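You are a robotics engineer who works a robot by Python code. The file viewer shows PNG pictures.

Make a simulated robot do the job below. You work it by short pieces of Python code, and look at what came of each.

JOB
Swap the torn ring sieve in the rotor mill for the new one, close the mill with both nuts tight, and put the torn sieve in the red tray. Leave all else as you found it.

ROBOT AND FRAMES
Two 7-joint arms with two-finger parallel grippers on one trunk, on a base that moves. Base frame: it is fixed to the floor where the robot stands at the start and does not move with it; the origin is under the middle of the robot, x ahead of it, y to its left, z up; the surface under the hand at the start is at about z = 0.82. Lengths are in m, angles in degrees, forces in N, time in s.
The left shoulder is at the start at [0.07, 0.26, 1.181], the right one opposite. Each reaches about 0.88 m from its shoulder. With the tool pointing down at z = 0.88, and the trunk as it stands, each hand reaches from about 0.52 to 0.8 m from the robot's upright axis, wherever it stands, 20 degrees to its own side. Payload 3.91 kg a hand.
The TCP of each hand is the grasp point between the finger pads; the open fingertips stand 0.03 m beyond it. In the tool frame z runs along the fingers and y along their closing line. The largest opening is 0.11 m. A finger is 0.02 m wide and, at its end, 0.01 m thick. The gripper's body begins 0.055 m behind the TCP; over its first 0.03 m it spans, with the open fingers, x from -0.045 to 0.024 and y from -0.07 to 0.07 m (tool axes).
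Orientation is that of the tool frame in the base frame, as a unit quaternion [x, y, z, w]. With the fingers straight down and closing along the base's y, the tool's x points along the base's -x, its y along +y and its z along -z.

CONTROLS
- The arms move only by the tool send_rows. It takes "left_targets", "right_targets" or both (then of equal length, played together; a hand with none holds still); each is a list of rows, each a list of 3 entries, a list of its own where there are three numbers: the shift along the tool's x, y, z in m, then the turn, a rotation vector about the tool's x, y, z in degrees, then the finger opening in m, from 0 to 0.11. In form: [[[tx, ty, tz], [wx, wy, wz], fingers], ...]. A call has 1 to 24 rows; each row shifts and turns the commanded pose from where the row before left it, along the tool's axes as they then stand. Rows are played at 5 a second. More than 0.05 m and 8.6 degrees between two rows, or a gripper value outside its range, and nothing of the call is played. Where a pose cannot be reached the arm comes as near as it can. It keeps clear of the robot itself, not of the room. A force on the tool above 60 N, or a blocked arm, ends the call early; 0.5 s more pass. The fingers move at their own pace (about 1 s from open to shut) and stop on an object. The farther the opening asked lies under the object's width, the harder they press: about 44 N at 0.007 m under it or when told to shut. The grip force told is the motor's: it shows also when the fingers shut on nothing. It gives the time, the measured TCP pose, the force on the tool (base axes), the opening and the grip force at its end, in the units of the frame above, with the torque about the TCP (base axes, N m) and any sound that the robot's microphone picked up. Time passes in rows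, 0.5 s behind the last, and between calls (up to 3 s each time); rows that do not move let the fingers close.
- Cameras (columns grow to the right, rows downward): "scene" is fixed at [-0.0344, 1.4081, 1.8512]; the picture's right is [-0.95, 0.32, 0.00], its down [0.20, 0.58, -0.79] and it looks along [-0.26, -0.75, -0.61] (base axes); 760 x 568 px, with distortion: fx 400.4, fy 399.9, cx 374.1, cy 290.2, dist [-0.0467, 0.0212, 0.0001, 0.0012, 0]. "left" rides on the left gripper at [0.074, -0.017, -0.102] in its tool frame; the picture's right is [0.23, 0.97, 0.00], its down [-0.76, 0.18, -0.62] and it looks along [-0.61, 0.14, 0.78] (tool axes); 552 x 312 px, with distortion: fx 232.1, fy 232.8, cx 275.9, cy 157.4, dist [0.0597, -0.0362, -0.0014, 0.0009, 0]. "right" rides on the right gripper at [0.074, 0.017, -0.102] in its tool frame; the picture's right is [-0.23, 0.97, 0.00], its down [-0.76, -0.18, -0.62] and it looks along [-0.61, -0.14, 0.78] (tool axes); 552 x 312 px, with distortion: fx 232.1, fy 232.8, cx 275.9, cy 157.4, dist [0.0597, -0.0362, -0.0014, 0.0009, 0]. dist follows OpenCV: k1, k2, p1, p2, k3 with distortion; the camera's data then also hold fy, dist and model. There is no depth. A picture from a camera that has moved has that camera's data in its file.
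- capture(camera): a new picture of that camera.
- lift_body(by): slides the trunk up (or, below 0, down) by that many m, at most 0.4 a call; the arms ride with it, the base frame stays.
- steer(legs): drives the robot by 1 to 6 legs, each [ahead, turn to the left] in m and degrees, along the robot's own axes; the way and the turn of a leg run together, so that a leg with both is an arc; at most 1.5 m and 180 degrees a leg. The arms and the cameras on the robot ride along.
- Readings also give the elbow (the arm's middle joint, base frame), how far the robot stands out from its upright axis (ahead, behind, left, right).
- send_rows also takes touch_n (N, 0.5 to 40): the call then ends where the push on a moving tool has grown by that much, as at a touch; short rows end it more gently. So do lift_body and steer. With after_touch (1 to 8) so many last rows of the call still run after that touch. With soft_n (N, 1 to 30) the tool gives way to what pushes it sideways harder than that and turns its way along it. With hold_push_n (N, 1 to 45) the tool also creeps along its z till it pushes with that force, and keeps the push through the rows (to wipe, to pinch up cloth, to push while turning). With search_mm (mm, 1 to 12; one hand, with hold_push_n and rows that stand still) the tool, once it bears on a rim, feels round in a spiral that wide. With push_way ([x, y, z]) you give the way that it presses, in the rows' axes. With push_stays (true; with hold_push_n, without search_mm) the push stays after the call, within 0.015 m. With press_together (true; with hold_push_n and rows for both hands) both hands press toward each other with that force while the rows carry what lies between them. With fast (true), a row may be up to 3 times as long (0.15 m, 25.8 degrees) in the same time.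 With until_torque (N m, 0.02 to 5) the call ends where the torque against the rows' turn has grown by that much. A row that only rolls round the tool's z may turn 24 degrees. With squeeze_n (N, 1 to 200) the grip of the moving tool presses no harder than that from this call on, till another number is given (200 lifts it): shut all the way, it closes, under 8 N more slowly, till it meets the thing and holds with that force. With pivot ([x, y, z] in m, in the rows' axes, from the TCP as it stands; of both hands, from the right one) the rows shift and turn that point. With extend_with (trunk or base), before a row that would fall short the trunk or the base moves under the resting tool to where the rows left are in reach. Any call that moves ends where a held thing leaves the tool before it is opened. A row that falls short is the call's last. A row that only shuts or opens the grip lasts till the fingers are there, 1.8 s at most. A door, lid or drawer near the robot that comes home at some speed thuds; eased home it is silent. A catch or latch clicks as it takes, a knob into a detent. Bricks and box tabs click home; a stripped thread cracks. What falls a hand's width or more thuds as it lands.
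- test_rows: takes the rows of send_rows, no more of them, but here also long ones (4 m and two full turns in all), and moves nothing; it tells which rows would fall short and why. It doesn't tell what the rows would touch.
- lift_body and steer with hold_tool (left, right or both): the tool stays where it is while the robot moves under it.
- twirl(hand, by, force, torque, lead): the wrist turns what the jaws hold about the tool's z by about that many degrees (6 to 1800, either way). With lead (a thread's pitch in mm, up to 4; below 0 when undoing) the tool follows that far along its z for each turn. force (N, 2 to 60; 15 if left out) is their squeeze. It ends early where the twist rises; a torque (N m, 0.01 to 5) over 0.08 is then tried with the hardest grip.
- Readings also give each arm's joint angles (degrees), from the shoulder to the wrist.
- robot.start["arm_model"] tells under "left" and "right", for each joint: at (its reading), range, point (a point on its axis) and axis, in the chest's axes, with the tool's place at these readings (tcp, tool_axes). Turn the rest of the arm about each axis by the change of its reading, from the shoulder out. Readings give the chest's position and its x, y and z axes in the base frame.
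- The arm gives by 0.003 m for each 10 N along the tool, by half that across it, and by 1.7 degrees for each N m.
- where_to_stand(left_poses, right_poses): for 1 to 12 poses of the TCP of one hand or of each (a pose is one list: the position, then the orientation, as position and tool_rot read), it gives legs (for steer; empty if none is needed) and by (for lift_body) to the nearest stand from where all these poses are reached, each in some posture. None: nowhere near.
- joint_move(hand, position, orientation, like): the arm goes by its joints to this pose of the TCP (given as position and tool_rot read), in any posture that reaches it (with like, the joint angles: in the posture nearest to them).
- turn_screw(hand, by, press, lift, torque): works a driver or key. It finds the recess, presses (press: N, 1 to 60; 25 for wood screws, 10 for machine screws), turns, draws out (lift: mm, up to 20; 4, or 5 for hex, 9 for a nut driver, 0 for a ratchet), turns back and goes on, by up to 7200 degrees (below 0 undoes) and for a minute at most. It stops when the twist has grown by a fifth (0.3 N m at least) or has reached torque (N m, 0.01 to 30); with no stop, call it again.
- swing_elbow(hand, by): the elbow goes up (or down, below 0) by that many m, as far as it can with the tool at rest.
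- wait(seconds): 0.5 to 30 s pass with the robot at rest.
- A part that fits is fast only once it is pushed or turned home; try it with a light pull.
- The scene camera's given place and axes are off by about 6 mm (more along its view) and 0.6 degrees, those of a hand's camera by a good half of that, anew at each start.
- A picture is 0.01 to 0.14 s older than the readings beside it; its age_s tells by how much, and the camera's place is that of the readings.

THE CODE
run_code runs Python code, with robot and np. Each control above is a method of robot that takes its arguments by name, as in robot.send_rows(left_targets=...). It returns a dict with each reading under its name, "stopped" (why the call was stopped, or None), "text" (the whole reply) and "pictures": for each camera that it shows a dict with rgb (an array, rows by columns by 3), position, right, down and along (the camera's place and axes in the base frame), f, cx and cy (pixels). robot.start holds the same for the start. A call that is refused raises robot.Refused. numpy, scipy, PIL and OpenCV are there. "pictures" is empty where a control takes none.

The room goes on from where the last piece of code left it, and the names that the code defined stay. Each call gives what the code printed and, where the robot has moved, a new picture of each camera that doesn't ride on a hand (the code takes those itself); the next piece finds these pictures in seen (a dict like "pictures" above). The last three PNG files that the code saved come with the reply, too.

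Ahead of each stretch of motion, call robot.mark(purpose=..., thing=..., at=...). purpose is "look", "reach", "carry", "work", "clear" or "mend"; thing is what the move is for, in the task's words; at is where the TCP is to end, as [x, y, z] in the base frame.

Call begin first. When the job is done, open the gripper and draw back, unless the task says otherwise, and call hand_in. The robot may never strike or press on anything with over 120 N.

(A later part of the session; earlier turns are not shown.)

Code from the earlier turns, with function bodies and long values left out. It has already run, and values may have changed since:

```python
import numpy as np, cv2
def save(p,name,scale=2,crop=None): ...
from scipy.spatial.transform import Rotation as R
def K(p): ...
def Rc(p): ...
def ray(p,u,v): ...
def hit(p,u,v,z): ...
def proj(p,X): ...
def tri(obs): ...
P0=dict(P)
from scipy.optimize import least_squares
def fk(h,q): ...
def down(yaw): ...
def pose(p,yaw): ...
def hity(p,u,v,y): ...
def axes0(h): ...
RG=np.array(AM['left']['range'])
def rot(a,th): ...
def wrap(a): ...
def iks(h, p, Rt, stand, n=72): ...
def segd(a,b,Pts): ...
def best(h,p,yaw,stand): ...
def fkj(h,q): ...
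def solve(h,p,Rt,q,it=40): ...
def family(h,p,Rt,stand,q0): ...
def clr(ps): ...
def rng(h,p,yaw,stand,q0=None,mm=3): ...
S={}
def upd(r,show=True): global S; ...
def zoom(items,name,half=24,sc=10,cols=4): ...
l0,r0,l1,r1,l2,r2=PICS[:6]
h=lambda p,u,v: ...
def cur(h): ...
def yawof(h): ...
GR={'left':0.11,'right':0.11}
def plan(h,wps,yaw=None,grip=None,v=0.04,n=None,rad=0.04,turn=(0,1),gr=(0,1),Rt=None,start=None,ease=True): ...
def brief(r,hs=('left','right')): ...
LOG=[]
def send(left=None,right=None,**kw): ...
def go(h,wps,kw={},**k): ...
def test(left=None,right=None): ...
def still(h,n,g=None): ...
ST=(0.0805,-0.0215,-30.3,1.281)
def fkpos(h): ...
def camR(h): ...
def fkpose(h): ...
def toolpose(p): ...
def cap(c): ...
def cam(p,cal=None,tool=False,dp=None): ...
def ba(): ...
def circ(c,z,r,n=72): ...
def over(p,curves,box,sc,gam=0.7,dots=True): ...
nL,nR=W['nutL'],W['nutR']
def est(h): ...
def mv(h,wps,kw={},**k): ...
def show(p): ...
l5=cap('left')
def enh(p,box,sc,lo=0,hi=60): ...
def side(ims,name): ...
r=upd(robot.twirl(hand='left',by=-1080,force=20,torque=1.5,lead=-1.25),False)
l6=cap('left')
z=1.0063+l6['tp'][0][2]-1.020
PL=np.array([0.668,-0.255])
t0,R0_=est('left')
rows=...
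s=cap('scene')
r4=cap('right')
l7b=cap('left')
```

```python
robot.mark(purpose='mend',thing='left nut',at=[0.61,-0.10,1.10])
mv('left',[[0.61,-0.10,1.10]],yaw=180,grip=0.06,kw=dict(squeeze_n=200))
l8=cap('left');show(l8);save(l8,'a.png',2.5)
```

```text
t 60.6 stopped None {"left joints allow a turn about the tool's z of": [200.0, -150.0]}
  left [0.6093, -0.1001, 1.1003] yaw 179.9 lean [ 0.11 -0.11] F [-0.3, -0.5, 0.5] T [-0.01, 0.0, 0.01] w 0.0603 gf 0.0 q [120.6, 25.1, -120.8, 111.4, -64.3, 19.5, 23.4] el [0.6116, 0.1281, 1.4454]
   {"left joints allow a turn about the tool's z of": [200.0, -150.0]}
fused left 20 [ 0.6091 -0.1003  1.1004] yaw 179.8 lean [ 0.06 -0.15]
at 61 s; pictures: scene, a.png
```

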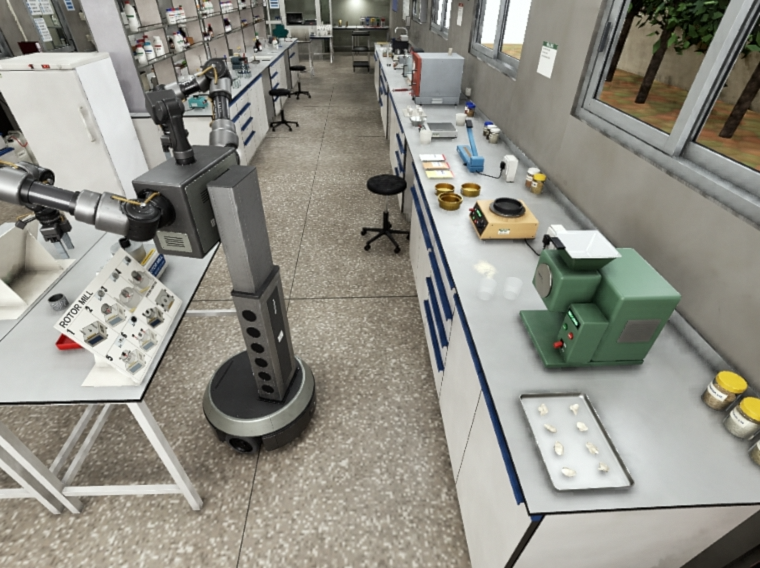

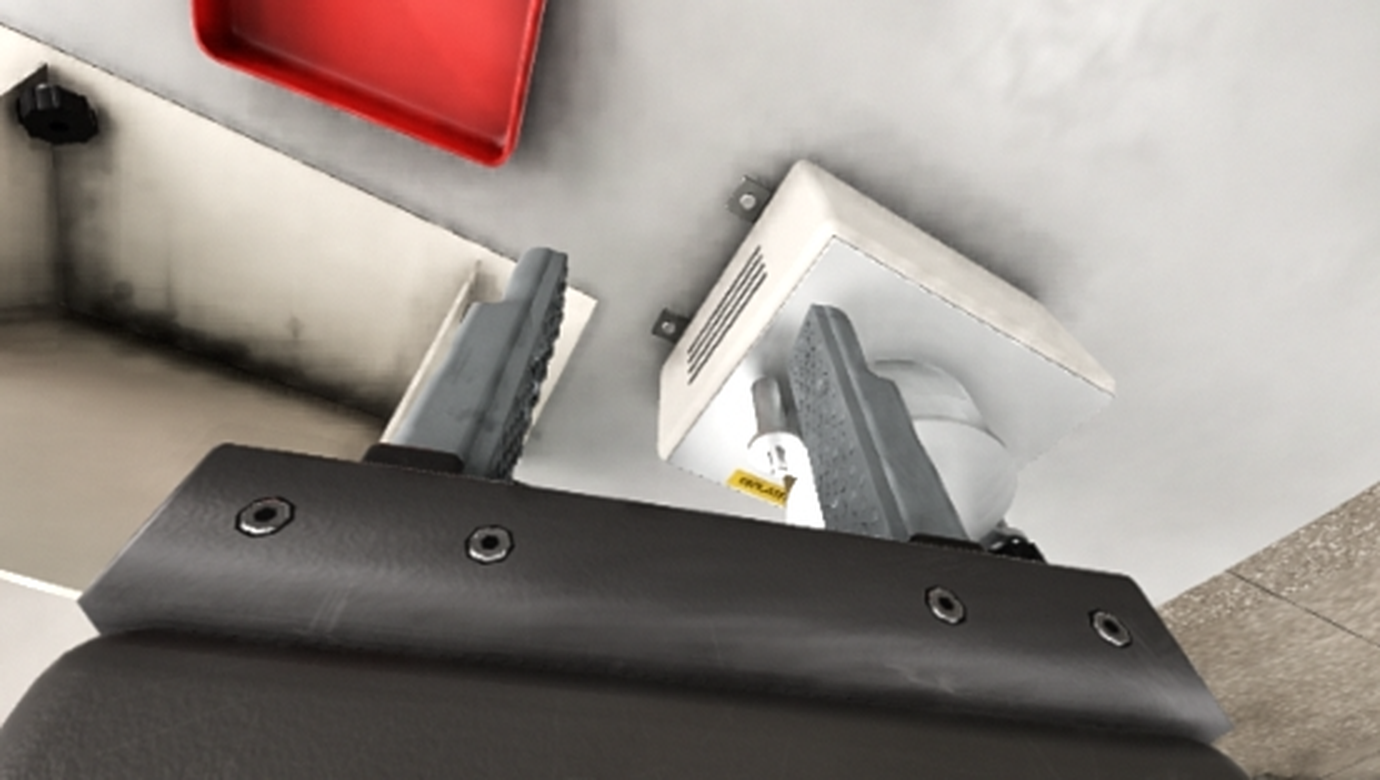

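```python
ims=[cap('left') for _ in range(4)]
avg={**l8,'rgb':np.mean([p['rgb'] for p in ims+[l8]],0)}
c8=cam(l8)
print('nut',hit(c8,23,46,0.835),hit(c8,23,46,0.845))
print('brace foot',hit(c8,18.5,25.5,0.8237),hit(c8,25,123,0.8237),hit(c8,191,104,0.8237),hit(c8,239,120,0.8237))
side([enh(avg,(0,15,60,75),14,0,40),enh(avg,(0,15,60,75),14,0,200)],'a.png')
print('card TL',tri([(cam(l1),519,176),(P0['scene'],54,326)]))
print('card TR',[hit(cam(l0),291.5,62,z) for z in (1.09,1.10,1.11)])
print('top edge',[(hit(c8,10,231,z),hit(cam(l1),519,176,z)) for z in (1.08,1.09,1.10)])
enh(avg,(0,0,276,312),4,0,255).save('b.png')
```

```text
nut [0.5218 0.2501 0.835 ] [0.5263 0.241  0.845 ]
brace foot [0.5462 0.257  0.8237] [0.3721 0.3099 0.8237] [0.4761 0.0177 0.8237] [ 0.4632 -0.0673  0.8237]
card TL (array([0.5502, 0.3472, 1.0914]), [array([-1.2,  6.8]), array([4.6, 0.8])])
card TR [array([ 0.422 , -0.0554,  1.09  ]), array([ 0.4193, -0.0567,  1.1   ]), array([ 0.4166, -0.058 ,  1.11  ])]
top edge [(array([0.4605, 0.1027, 1.08  ]), array([0.5446, 0.3549, 1.08  ])), (array([0.4788, 0.0874, 1.09  ]), array([0.5386, 0.3391, 1.09  ])), (array([0.4971, 0.0721, 1.1   ]), array([0.5326, 0.3233, 1.1   ]))]
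at 61 s; pictures: a.png, b.png
```

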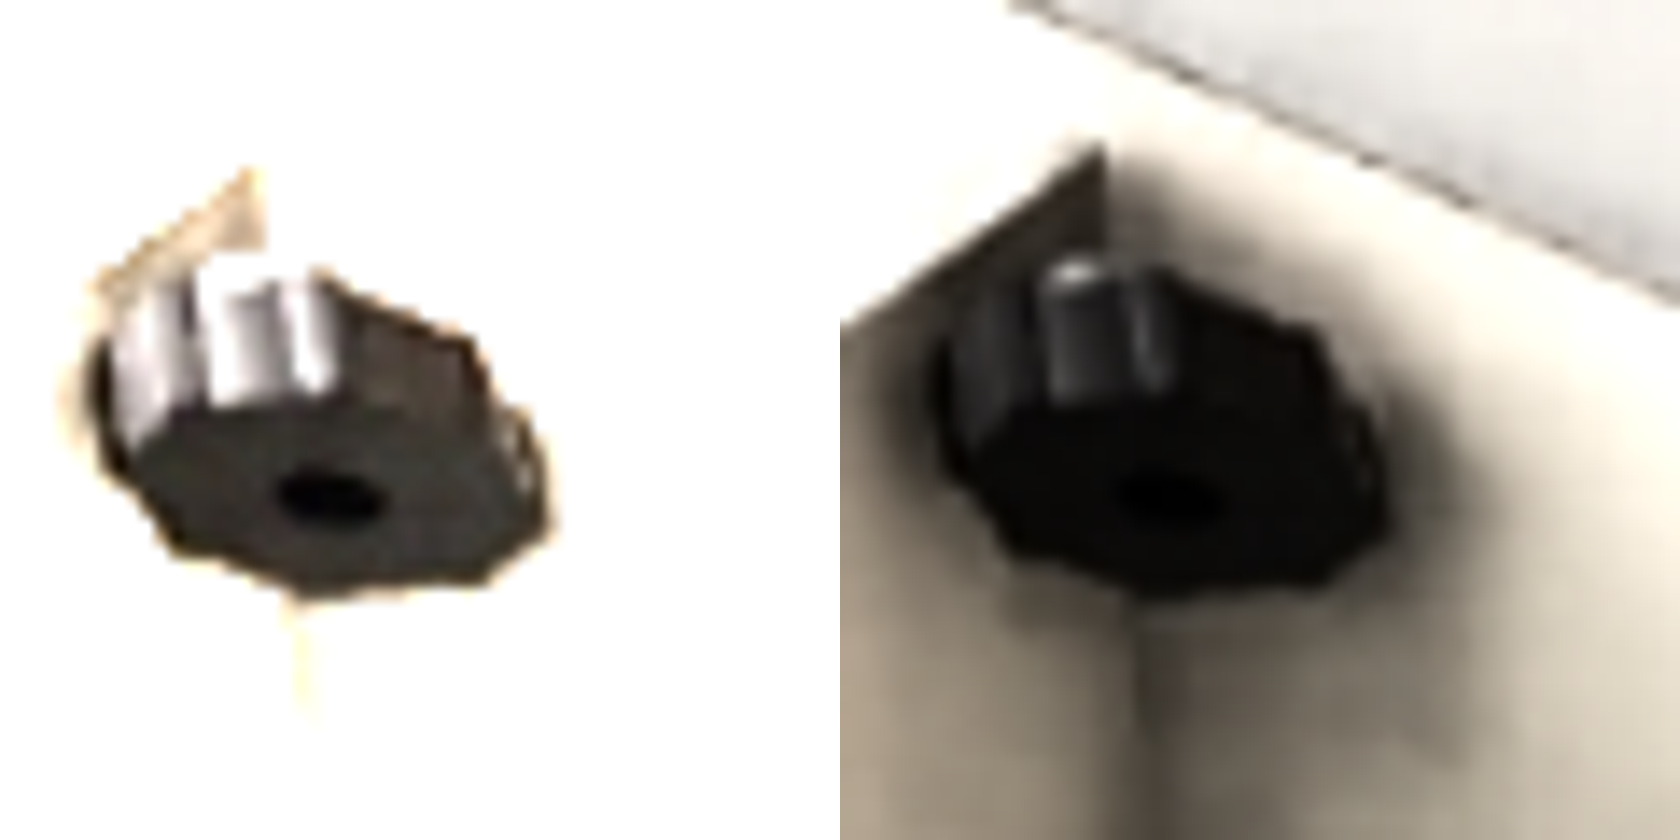

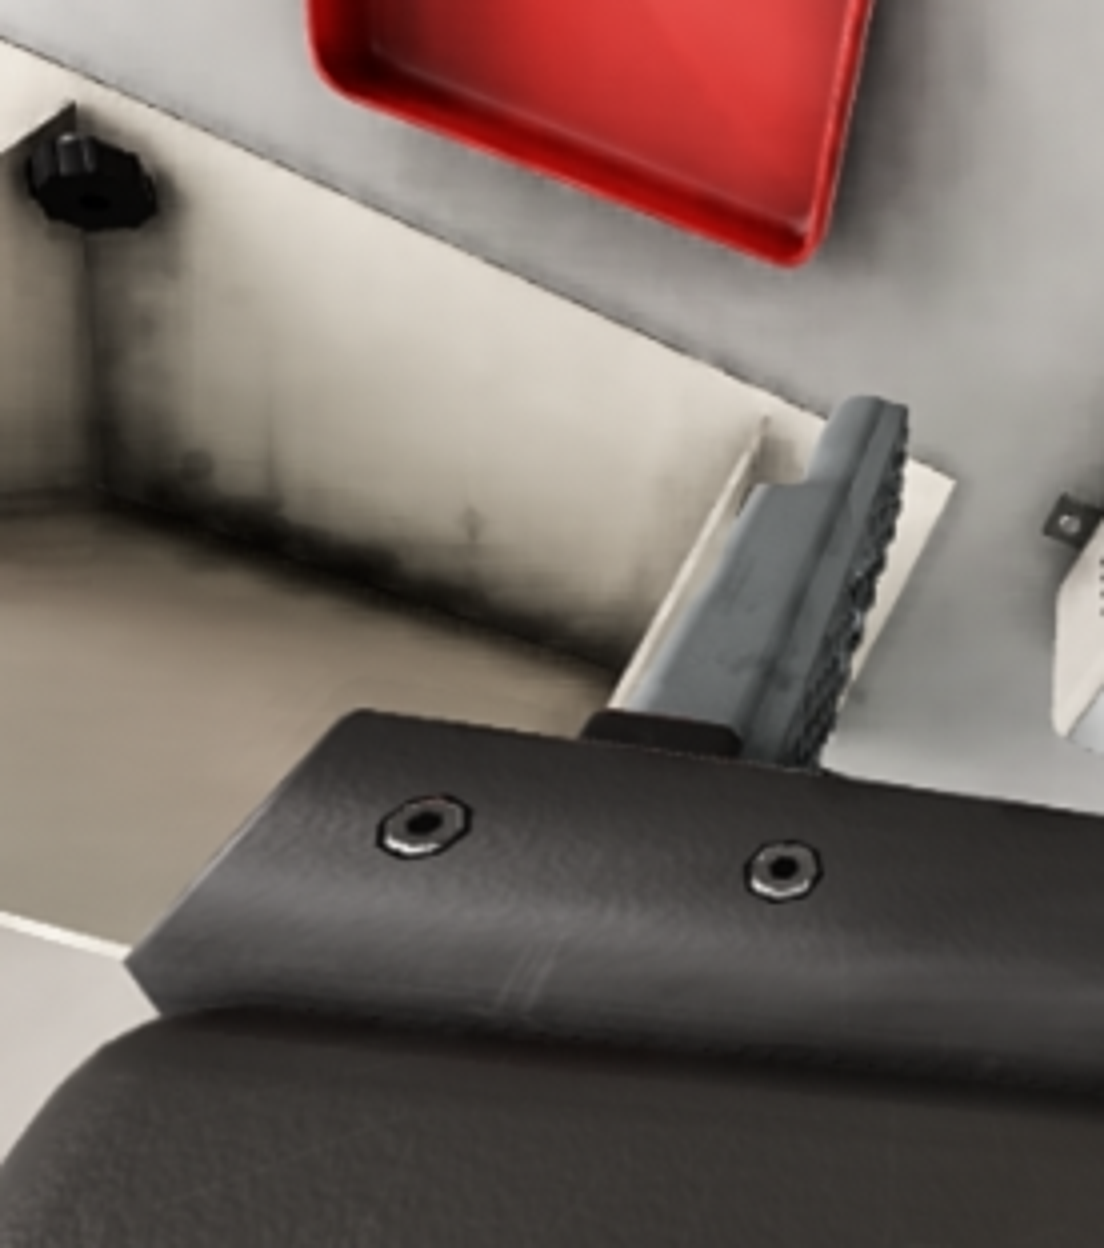

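```python
fw=np.array([np.cos(np.radians(-16.8)),np.sin(np.radians(-16.8)),0]);lf=np.array([-fw[1],fw[0],0]);up=np.array([0,0,1.])
BF=np.array([fw,lf,up]);B2=lambda f,l,z:BF.T@np.array([f,l,z])
nd=hit(c8,23.2,50,0.846);print(nd,BF@nd)
for q in [hit(c8,18.5,25.5,0.8237),hit(c8,25,123,0.8237),hit(c8,191,104,0.8237),hit(c8,239,120,0.8237),hit(cam(l0),291.5,62,1.088),hit(cam(l1),519,176,1.088),hit(c8,10,231,1.088),hit(c8,200,66,0.845),hit(c8,82,23,0.845)]: print(BF@q)
def hitpl(p,u,v,n,d):
    r_=ray(p,u,v);o=p['position'];return o+r_*(d-o@n)/(r_@n)
print('brace edge',BF@hitpl(c8,0,38,lf,0.404))
def tri_pts(a,b,c,n=30): return np.array([a+(b-a)*i/n+(c-a)*j/n for i in range(n+1) for j in range(n+1-i)])
def line(a,b,n=40): return np.linspace(a,b,n)
over(l8,[circ(nd,.846,.016),circ(nd,.834,.016),circ(nd,.824,.0115),line(B2(.448,.404,.824),B2(.37,.404,1.0))],(0,10,70,80),14).save('a.png')
CARDP=np.array([B2(0.267+t*(0.42-0.267),l,0.824+t*(1.09-0.824)) for t in np.linspace(0,1,32) for l in np.linspace(0.068,0.486,43)])
BRACE=np.vstack([tri_pts(B2(.448,l,.824),B2(.38,l,1.02),B2(.267,l,.824),50) for l in (0.404,0.154)])
def boxd(P,lo,hi):
    return np.linalg.norm(np.maximum(0,np.maximum(np.array(lo)-P,P-np.array(hi))),axis=1).min()
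def handclr(p,Rt,w,OB):
    P=Rt.inv().apply(OB-p)
    fi=min(boxd(P*[1,s,1],[-.01,w/2,z0],[.01,w/2+th,z1]) for s in(1,-1) for z0,z1,th in((0.01,0.03,0.01),(-0.055,0.01,0.02)))
    return np.round([fi,boxd(P,[-.045,-.07,-.10],[.024,.07,-.055]),segd(np.array([0,0,-.11]),np.array([0,0,-.19]),P)-0.05,boxd(P,[0.03,-.04,-.135],[.095,.005,-.083])],3)
def lean(phi,th,upper=True,side=0):
    phi,th=np.radians([phi,th]);d=np.sin(phi)*fw-np.cos(phi)*lf;back=np.sin(th)*d+np.cos(th)*up
    x=(-np.cos(th)*d+np.sin(th)*up)*(1 if upper else -1);z=-back
    return R.from_matrix(np.array([x,np.cross(z,x),z]).T)*R.from_euler('x',side,degrees=True)
for phi,th in [(20,35),(25,30),(25,35),(25,45),(30,30),(30,40),(35,30),(35,40)]:
    Rt=lean(phi,th);p=np.array([nd[0],nd[1],0.840])-Rt.apply([0,0,0.022])
    F=family('left',p,Rt.as_matrix(),ST,[70,60,-110,120,-50,-20,90])
    Q=np.array([f[0] for f in F]);m=np.minimum(Q-RG[:,0],RG[:,1]-Q).min(1);idx=np.where(m>3)[0]
    print(phi,th,'brace',handclr(p,Rt,0.044,BRACE),'card',handclr(p,Rt,0.044,CARDP))
    for i in idx[np.linspace(0,len(idx)-1,4).astype(int)]:
        ps=F[i][1];print('    ',np.round(Q[i]),'el',BF@ps[3],np.round([segd(ps[1],ps[3],CARDP),segd(ps[3],ps[4],CARDP),segd(ps[4],ps[5],CARDP)],3))
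```

```text
[0.5209 0.2419 0.846 ] [0.4287 0.3821 0.846 ]
[0.4486 0.4039 0.8237]
[0.2667 0.4042 0.8237]
[0.4507 0.1545 0.8237]
[0.4628 0.0695 0.8237]
[0.4205 0.0694 1.088 ]
[0.4178 0.4837 1.088 ]
[0.4287 0.2239 1.088 ]
[0.5293 0.1583 0.845 ]
[0.5058 0.31   0.845 ]
brace edge [0.4393 0.404  0.8573]
20 35 brace [0.003 0.049 0.054 0.015] card [0.074 0.034 0.032 0.012]
     [  85.   39. -141.  125.  -77.  -16.  122.] el [0.5589 0.3854 1.2306] [0.159 0.088 0.082]
     [  85.   39. -141.  125.  -77.  -16.  122.] el [0.5589 0.3854 1.2306] [0.159 0.088 0.082]
     [  85.   39. -141.  125.  -77.  -16.  122.] el [0.5589 0.3854 1.2306] [0.159 0.088 0.082]
     [  83.   40. -138.  124.  -80.  -16.  121.] el [0.5542 0.3937 1.2235] [0.154 0.089 0.082]
25 30 brace [0.002 0.043 0.046 0.005] card [0.075 0.034 0.03  0.009]
     [  88.   43. -143.  125.  -72.  -17.  120.] el [0.5483 0.4127 1.2485] [0.17  0.091 0.079]
     [  87.   45. -140.  125.  -75.  -17.  120.] el [0.5433 0.4207 1.2415] [0.165 0.092 0.079]
     [  85.   46. -136.  125.  -77.  -17.  119.] el [0.5383 0.428  1.2344] [0.16  0.092 0.079]
     [  83.   48. -133.  125.  -80.  -18.  119.] el [0.5332 0.4347 1.2272] [0.154 0.092 0.079]
25 35 brace [0.001 0.049 0.055 0.017] card [0.078 0.039 0.04  0.014]
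     [  87.   39. -144.  123.  -74.  -13.  122.] el [0.5601 0.3857 1.241 ] [0.166 0.097 0.09 ]
     [  87.   39. -144.  123.  -74.  -13.  122.] el [0.5601 0.3857 1.241 ] [0.166 0.097 0.09 ]
     [  86.   40. -141.  123.  -77.  -13.  122.] el [0.5555 0.3943 1.2341] [0.161 0.097 0.09 ]
     [  84.   42. -137.  123.  -79.  -14.  122.] el [0.5508 0.4023 1.227 ] [0.156 0.098 0.09 ]
25 45 brace [0.002 0.061 0.07  0.041] card [0.086 0.051 0.062 0.028]
     [  83.   32. -142.  117.  -80.   -5.  125.] el [0.5707 0.3454 1.2158] [0.151 0.111 0.112]
     [  83.   32. -142.  117.  -80.   -5.  125.] el [0.5707 0.3454 1.2158] [0.151 0.111 0.112]
     [  83.   32. -142.  117.  -80.   -5.  125.] el [0.5707 0.3454 1.2158] [0.151 0.111 0.112]
     [  83.   32. -142.  117.  -80.   -5.  125.] el [0.5707 0.3454 1.2158] [0.151 0.111 0.112]
30 30 brace [0.    0.043 0.047 0.006] card [0.078 0.039 0.037 0.009]
     [  89.   45. -143.  124.  -71.  -14.  121.] el [0.5444 0.4207 1.2509] [0.172 0.099 0.087]
     [  87.   46. -139.  124.  -74.  -14.  121.] el [0.5394 0.4283 1.2439] [0.166 0.099 0.087]
     [  85.   48. -136.  124.  -77.  -15.  121.] el [0.5344 0.4352 1.2368] [0.161 0.1   0.087]
     [  83.   49. -132.  124.  -79.  -15.  120.] el [0.5294 0.4416 1.2297] [0.155 0.1   0.087]
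30 40 brace [0.    0.055 0.063 0.031] card [0.086 0.052 0.06  0.024]
     [  86.   36. -144.  118.  -75.   -6.  125.] el [0.5655 0.3704 1.2357] [0.163 0.113 0.11 ]
     [  86.   36. -144.  118.  -75.   -6.  125.] el [0.5655 0.3704 1.2357] [0.163 0.113 0.11 ]
     [  85.   38. -140.  118.  -78.   -6.  124.] el [0.5612 0.3791 1.2288] [0.158 0.113 0.11 ]
     [  83.   39. -137.  118.  -80.   -7.  124.] el [0.5568 0.3871 1.2217] [0.153 0.114 0.11 ]
35 30 brace [0.    0.043 0.047 0.008] card [0.082 0.044 0.043 0.011]
     [  89.   46. -142.  123.  -70.  -11.  123.] el [0.5401 0.4286 1.2531] [0.173 0.106 0.093]
     [  87.   48. -139.  122.  -73.  -12.  122.] el [0.5351 0.4358 1.2461] [0.168 0.106 0.093]
     [  86.   49. -135.  122.  -76.  -12.  122.] el [0.5302 0.4424 1.239 ] [0.162 0.107 0.093]
     [  82.   51. -128.  122.  -81.  -13.  122.] el [0.5203 0.4539 1.2247] [0.151 0.107 0.093]
35 40 brace [0.    0.055 0.063 0.032] card [0.091 0.058 0.069 0.028]
     [  87.   38. -143.  116.  -74.   -3.  125.] el [0.5621 0.3803 1.2386] [0.165 0.122 0.118]
     [  87.   38. -143.  116.  -74.   -3.  125.] el [0.5621 0.3803 1.2386] [0.165 0.122 0.118]
     [  85.   40. -140.  116.  -77.   -3.  125.] el [0.5577 0.3885 1.2318] [0.16  0.122 0.119]
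     [  83.   41. -136.  116.  -80.   -4.  124.] el [0.5533 0.3962 1.2247] [0.155 0.122 0.119]
at 61 s; pictures: a.png
```

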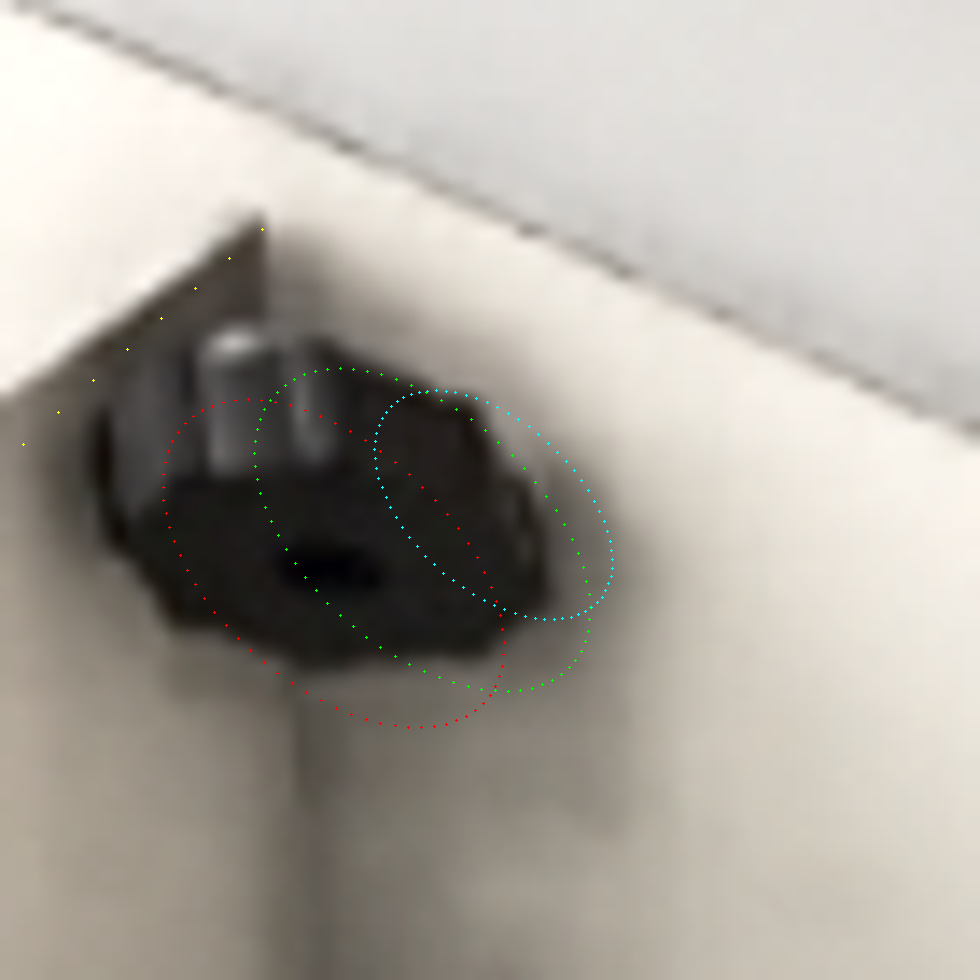

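```python
top=np.array([(38.6,51.8),(34.1,56.3),(21.6,57.4),(12,54.1),(8.8,48.6),(12.7,43.8),(22.7,42.5),(33,46)])
bot={6:(22.4,33.8),7:(33,38),0:(37.4,43.8),5:(12.4,34.1),4:(6.6,39.5)}
def nutR_(az,el,sp): return R.from_euler('ZYZ',[az,90-el,sp],degrees=True)
def nutcurves(c,Rn):
    t=np.radians(np.arange(8)*45)
    ribs=np.vstack([line([.0172*np.cos(a),.0172*np.sin(a),0],[.0172*np.cos(a),.0172*np.sin(a),-.012],6) for a in t])
    return [c+Rn.apply(x) for x in (circ([0,0],0,.016),circ([0,0],-.012,.016),circ([0,0],-.022,.0115),circ([0,0],0,.0043,24),ribs)]
res_=[]
for sg in (1,-1):
  for az in (150,200,250):
    for sp in (0,90,180,270):
        def f(x):
            Rn=nutR_(*x[3:6]);t=sg*np.radians(np.arange(8)*45);L=np.c_[.0172*np.cos(t),.0172*np.sin(t),np.zeros(8)]
            e=[(proj(c8,x[:3]+Rn.apply(L))-top).ravel(),(proj(c8,x[:3]+Rn.apply(L[list(bot)]-[0,0,x[6]]))-list(bot.values())).ravel(),proj(c8,x[:3])[0]-[23.2,50]]
            e.append([((x[:3]+Rn.apply(circ([0,0],-x[6],.0165)))[:,2].min()-0.8237)/0.001])
            return np.concatenate(e)
        s=least_squares(f,np.r_[nd,az,30,sp,.012],x_scale=[.001]*3+[2]*3+[.001]);res_.append((s.cost,s.x))
res_.sort(key=lambda a:a[0]);x=res_[0][1];print(res_[0],BF@x[:3],'az rel f',x[3]+16.8)
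over(l8,nutcurves(x[:3],nutR_(*x[3:6])),(0,10,70,80),14).save('a.png')
```

```text
(np.float64(4.670676420271105), array([  0.5172,   0.2495,   0.8377, 162.1946,  -8.7163,  56.2281,
         0.0142])) [0.423  0.3883 0.8377] az rel f 178.99456284628278
at 61 s; pictures: a.png
```

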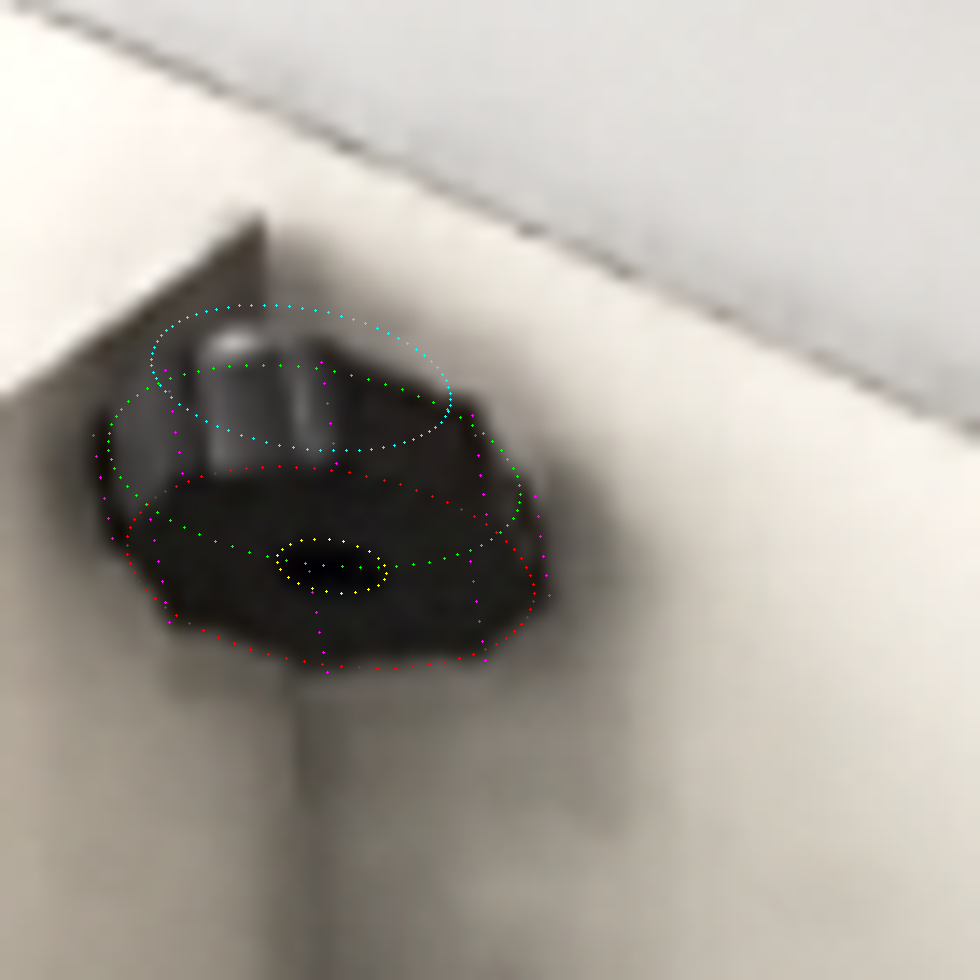

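```python
for cst,x in res_:
    n=nutR_(*x[3:6]).apply([0,0,1])
    if n@(c8['position']-x[:3])>0: print(round(cst,1),BF@x[:3],BF@n,x[6]);xb=x;break
over(l8,nutcurves(xb[:3],nutR_(*xb[3:6])),(0,10,70,80),14).save('a.png')
print(np.degrees(np.arccos(n[2])))
cv_=[circ(nL,1.0075,.016),circ(nL,1.0075-.014,.017),circ(nL,.985,.013),circ(nL,.984,.016)]
over(l5,cv_,(235,80,315,170),12,0.5).save('b.png')
```

```text
4.7 [0.423  0.3883 0.8377] [ 0.9883 -0.0173  0.1515] -0.014154989324766018
81.2837327593805
at 61 s; pictures: a.png, b.png
```

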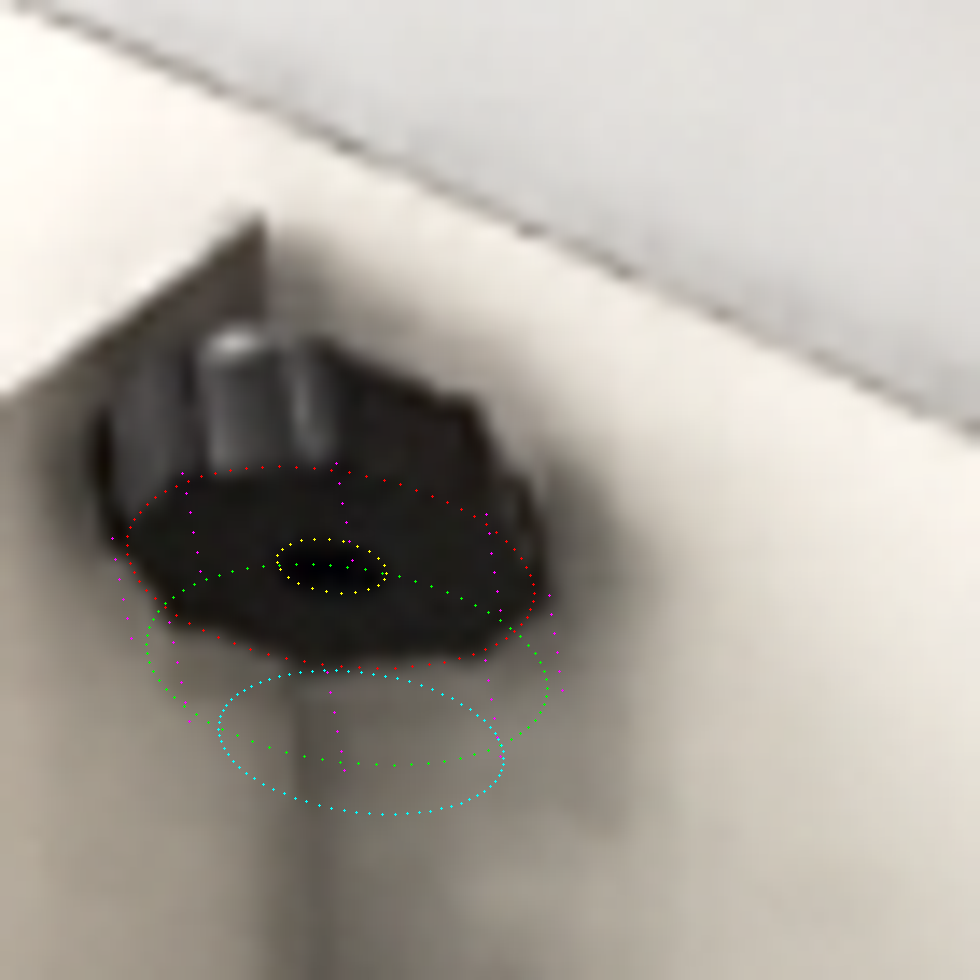

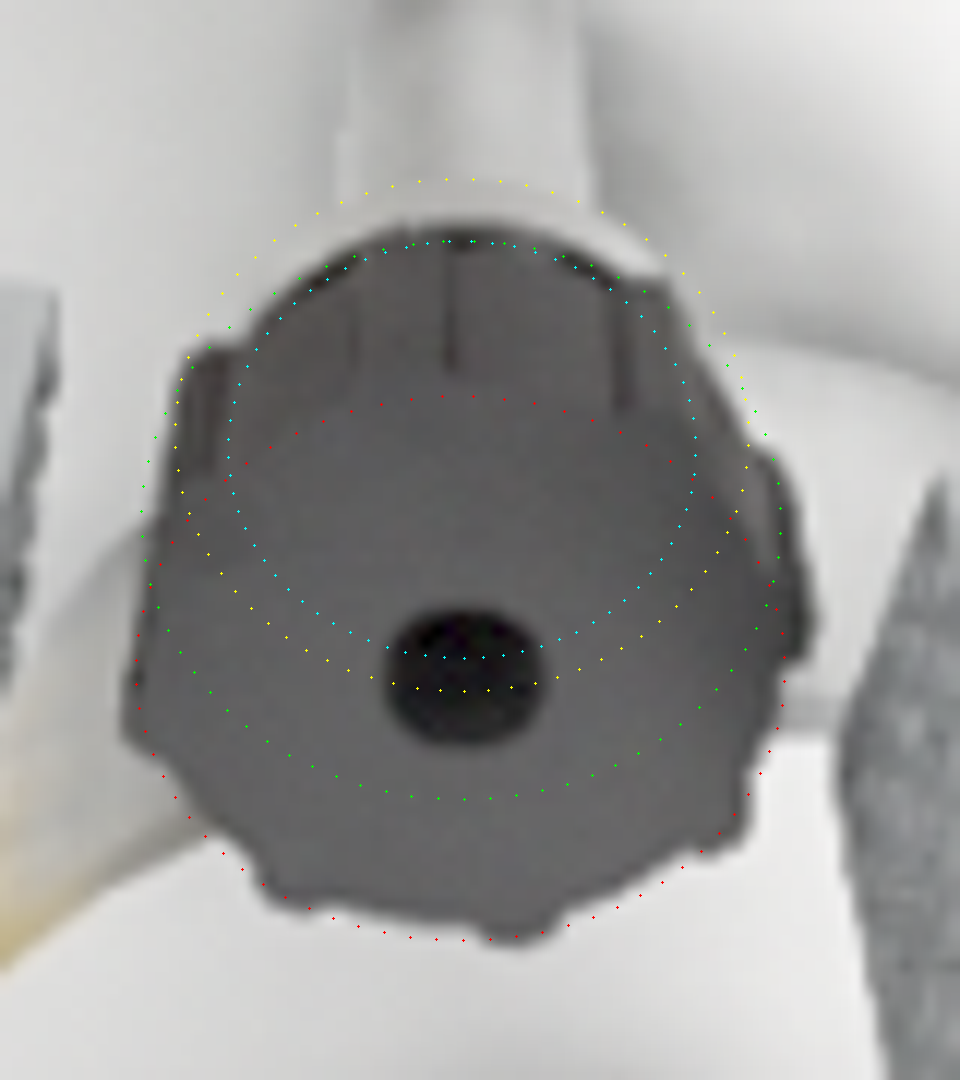

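```python
out=[]
for sg in (1,-1):
    for sp in range(0,360,45):
        s=least_squares(f,np.r_[nd,238-16.8,44,sp,.014],x_scale=[.001]*3+[2]*3+[.001],bounds=([-9,-9,-9,150,20,-999,.01],[9,9,9,300,89,999,.016]));out.append((s.cost,s.x))
out.sort(key=lambda a:a[0]);cst,xb=out[0];n=nutR_(*xb[3:6]).apply([0,0,1])
print(cst,BF@xb[:3],BF@n,xb[6])
over(l8,nutcurves(xb[:3],nutR_(*xb[3:6])),(0,10,70,80),14).save('a.png')
```

```text
6.901838865403862 [0.4279 0.3828 0.845 ] [-0.4218 -0.599   0.6807] 0.013885413441801994
at 61 s; pictures: a.png
```

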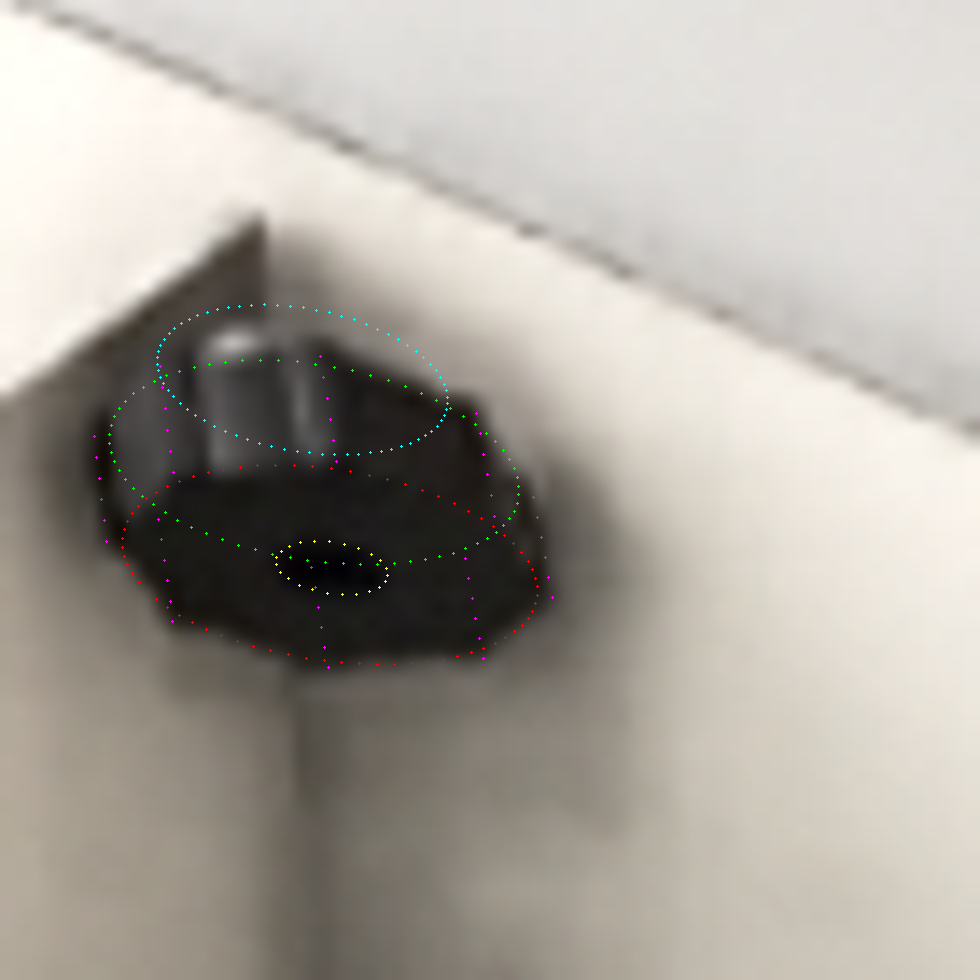

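```python
def simulate(h,rows,start,stand=None,q=None):
    stand=ST if stand is None else stand
    Rb=rot([0,0,1],np.radians(stand[2]));ob=np.array([stand[0],stand[1],stand[3]])
    p,Rt=start;q=np.array(S[h+'_joint angles'] if q is None else q,float);out=[]
    for t,w,g in rows:
        p=p+Rt.apply(t);Rt=Rt*R.from_rotvec(w,degrees=True);pc=Rb.T@(p-ob);Rm_=Rb.T@Rt.as_matrix()
        for it in range(60):
            tc,Rm,ps,J=fkj(h,q);e=np.r_[pc-tc,R.from_matrix(Rm_@Rm.T).as_rotvec()]
            if np.linalg.norm(e)<3e-4: break
            q=np.clip(q+np.degrees(J.T@np.linalg.solve(J@J.T+1e-5*np.eye(6),e)),RG[:,0]+2,RG[:,1]-2)
        out.append((p,Rt,g,q.copy(),ps@Rb.T+ob,np.linalg.norm(e)))
    return out
def report(h,rows,start,step=2):
    o=simulate(h,rows,start)
    for p,Rt,g,q,ps,e in o[::-1][::step][::-1]:
        print(BF@p,np.round(q).astype(int),'err %.3f'%e,'br',handclr(p,Rt,g,BRACE).min(),'cd',handclr(p,Rt,g,CARDP).min(),'arm %.3f'%clr(ps))
Rg=lean(25,42);back=-Rg.apply([0,0,1])
pre=B2(0.455,0.392,0.836)+back*(0.03+0.06)
for zc in (1.2,1.28,1.36):
    print(zc,end=' ')
    F=family('left',B2(0.44,0.392,0.836)+back*.03,Rg.as_matrix(),(*ST[:3],zc),[85,38,-140,120,-75,-10,120])
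    Q=np.array([f_[0] for f_ in F]);m=np.minimum(Q-RG[:,0],RG[:,1]-Q).min(1);i=np.argmax(m);print(m[i],np.round(Q[i]),clr(F[i][1]))
st=est('left');rows=plan('left',[B2(0.56,0.30,1.03),pre],Rt=Rg,grip=0.07,start=st,rad=0.1)
report('left',rows,st);test(left=rows);
```

```text
1.2 2.558169311721386 [  98.   37. -144.  129.  -81.    0.  125.] 0.11117733676790494
1.28 5.006692757459959 [  85.   35. -142.  117.  -79.   -7.  121.] 0.11665476093521696
1.36 8.074029915502848 [  73.   33. -139.  101.  -76.  -11.  114.] 0.11701493274919668
[0.6096 0.0905 1.097 ] [ 121   26 -121  113  -65   18   26] err 0.000 br 0.211 cd 0.138 arm 0.255
[0.5985 0.1375 1.082 ] [ 121   28 -124  119  -69   14   40] err 0.000 br 0.184 cd 0.112 arm 0.241
[0.5861 0.1897 1.0653] [ 120   30 -128  123  -73   11   54] err 0.000 br 0.162 cd 0.087 arm 0.217
[0.5723 0.2406 1.0461] [ 119   31 -132  126  -77    8   68] err 0.000 br 0.146 cd 0.068 arm 0.193
[0.5521 0.2834 1.0161] [ 114   32 -136  127  -79    5   83] err 0.000 br 0.13 cd 0.056 arm 0.163
[0.5264 0.313  0.9761] [ 107   32 -140  125  -80    3   99] err 0.000 br 0.101 cd 0.051 arm 0.133
[0.4978 0.3293 0.9306] [  99   30 -142  121  -79    3  114] err 0.000 br 0.068 cd 0.047 arm 0.121
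[0.4805 0.3374 0.9029] [  94   30 -143  118  -78    3  122] err 0.000 br 0.057 cd 0.04 arm 0.125
15 every row is in reach
at 61 s; pictures: scene
```

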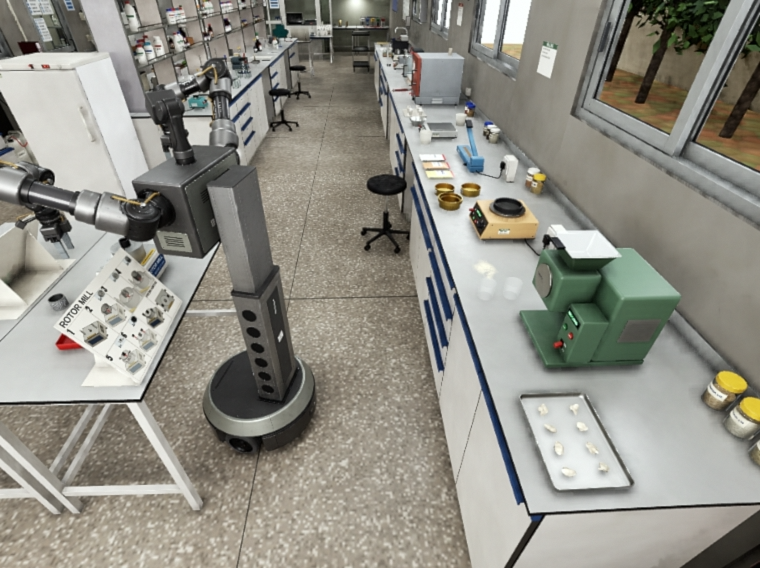

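```python
robot.mark(purpose='mend',thing='left nut',at=pre.tolist())
send(left=rows)
def capn(h,n=4):
    ims=[cap(h) for _ in range(n)];p=ims[0];p['rgb']=np.mean([i['rgb'] for i in ims],0).round().astype(np.uint8);show(p);return p
l9=capn('left');save(l9,'a.png',2.5)
over(l9,nutcurves(xb[:3],nutR_(*xb[3:6]))+[line(B2(.4486,.404,.8237),B2(.267,.404,.8237))],(170,60,300,160),10,0.5).save('b.png')
```

```text
t 64.1 stopped None {"left joints allow a turn about the tool's z of": [290.0, -50.0]}
  left [0.557, 0.1854, 0.9041] yaw -81.3 lean [-5.85 38.11] F [0.2, 0.0, 0.7] T [0.0, 0.03, -0.02] w 0.0703 gf 0.1 q [95.2, 28.2, -146.1, 118.2, -75.1, 3.8, 122.5] el [0.6492, 0.1366, 1.2873]
   {"left joints allow a turn about the tool's z of": [290.0, -50.0]}
fused left 26 [0.5563 0.1849 0.9039] yaw -81.4 lean [-5.72 38.09]
at 64 s; pictures: scene, a.png, b.png
```

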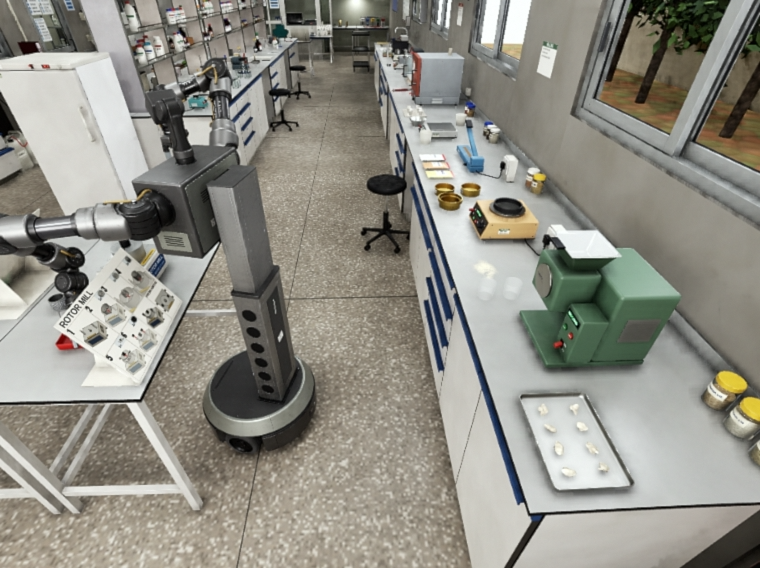

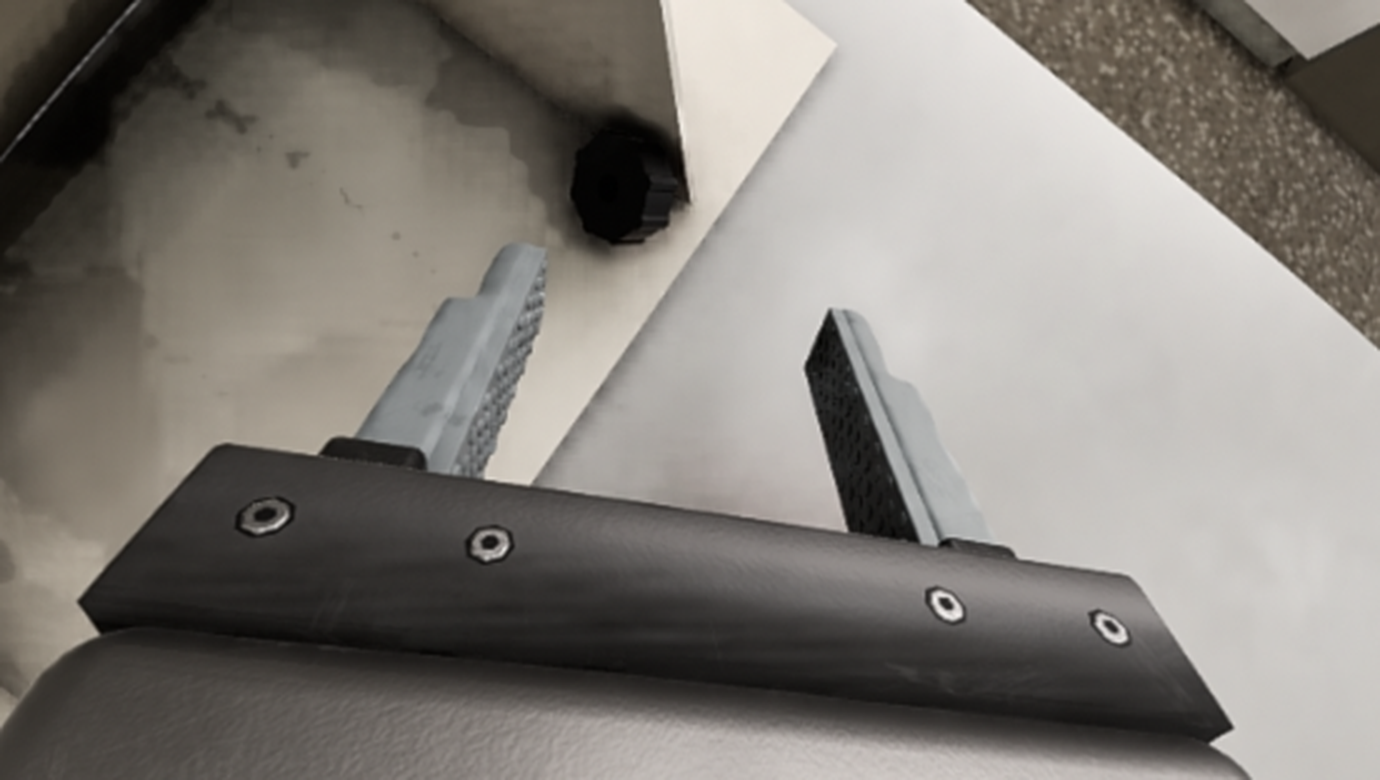

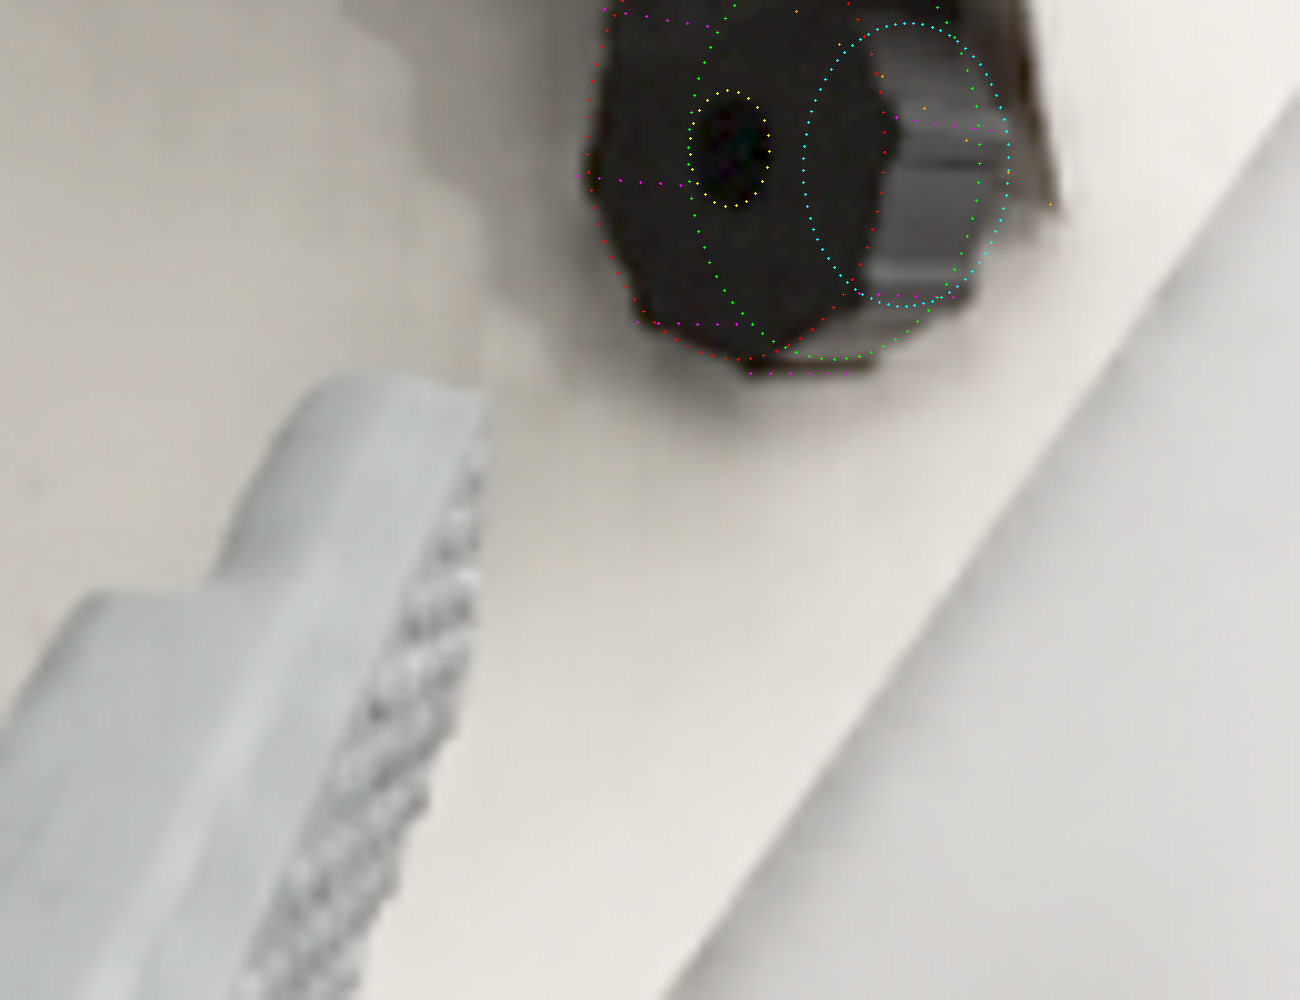

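```python
cdir=np.cos(np.radians(25))*fw+np.sin(np.radians(25))*lf;ddir=np.sin(np.radians(25))*fw-np.cos(np.radians(25))*lf
tip=(0.531+0.035)*cdir-0.177*ddir+0.8338*up;g1=tip+back*0.03
st=est('left');rows=plan('left',[g1+back*0.03,g1],Rt=Rg,start=st,v=0.012,rad=0.02)
report('left',rows,st)
if 'every row' in test(left=rows):
    robot.mark(purpose='mend',thing='left nut',at=g1.tolist())
    r=send(left=rows,touch_n=5)
    l10=capn('left');over(l10,[],(170,60,370,200),6,0.5).save('a.png')
    if r['stopped'] is None:
        g2=g1+0.032*fw-0.004*lf
        robot.mark(purpose='mend',thing='left nut',at=g2.tolist())
        mv('left',[g2],Rt=Rg,v=0.005,kw=dict(touch_n=5))
        l11=capn('left');over(l11,[],(170,60,370,200),6,0.5).save('b.png')
print(g1,g2)
```

```text
[0.4715 0.3458 0.8958] [  93   30 -145  118  -76    2  123] err 0.000 br 0.048 cd 0.036 arm 0.121
[0.4595 0.3593 0.882 ] [  91   32 -145  119  -76   -2  123] err 0.000 br 0.035 cd 0.032 arm 0.117
[0.4506 0.3731 0.8662] [  88   34 -145  118  -76   -5  122] err 0.000 br 0.021 cd 0.032 arm 0.115
[0.4467 0.3814 0.8561] [  86   35 -145  117  -76   -7  120] err 0.000 br 0.012 cd 0.034 arm 0.116
8 every row is in reach
t 67.5 stopped None {"left joints allow a turn about the tool's z of": [290.0, -50.0]}
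  left [0.5387, 0.236, 0.8562] yaw -82.1 lean [-5.19 38.14] F [0.7, 0.1, -0.1] T [0.0, -0.01, -0.02] w 0.0703 gf 0.1 q [86.6, 33.9, -146.9, 116.3, -74.5, -6.7, 120.5] el [0.6478, 0.177, 1.235]
   {"left joints allow a turn about the tool's z of": [290.0, -50.0]}
fused left 31 [0.5391 0.2358 0.8555] yaw -82.0 lean [-5.25 38.1 ]
t 69.5 stopped None {"left joints allow a turn about the tool's z of": [280.0, -50.0]}
  left [0.5668, 0.2232, 0.8572] yaw -82.1 lean [-5.45 37.79] F [0.2, 0.2, 1.0] T [-0.05, 0.05, -0.02] w 0.0703 gf 0.2 q [87.9, 33.6, -146.0, 111.0, -74.8, -3.7, 114.7] el [0.6474, 0.1731, 1.245]
   {"left joints allow a turn about the tool's z of": [280.0, -50.0]}
fused left 36 [0.5668 0.2231 0.8564] yaw -82.2 lean [-5.46 37.77]
[0.5378 0.236  0.8561] [0.5673 0.223  0.8561]
at 70 s; pictures: scene, a.png, b.png
```

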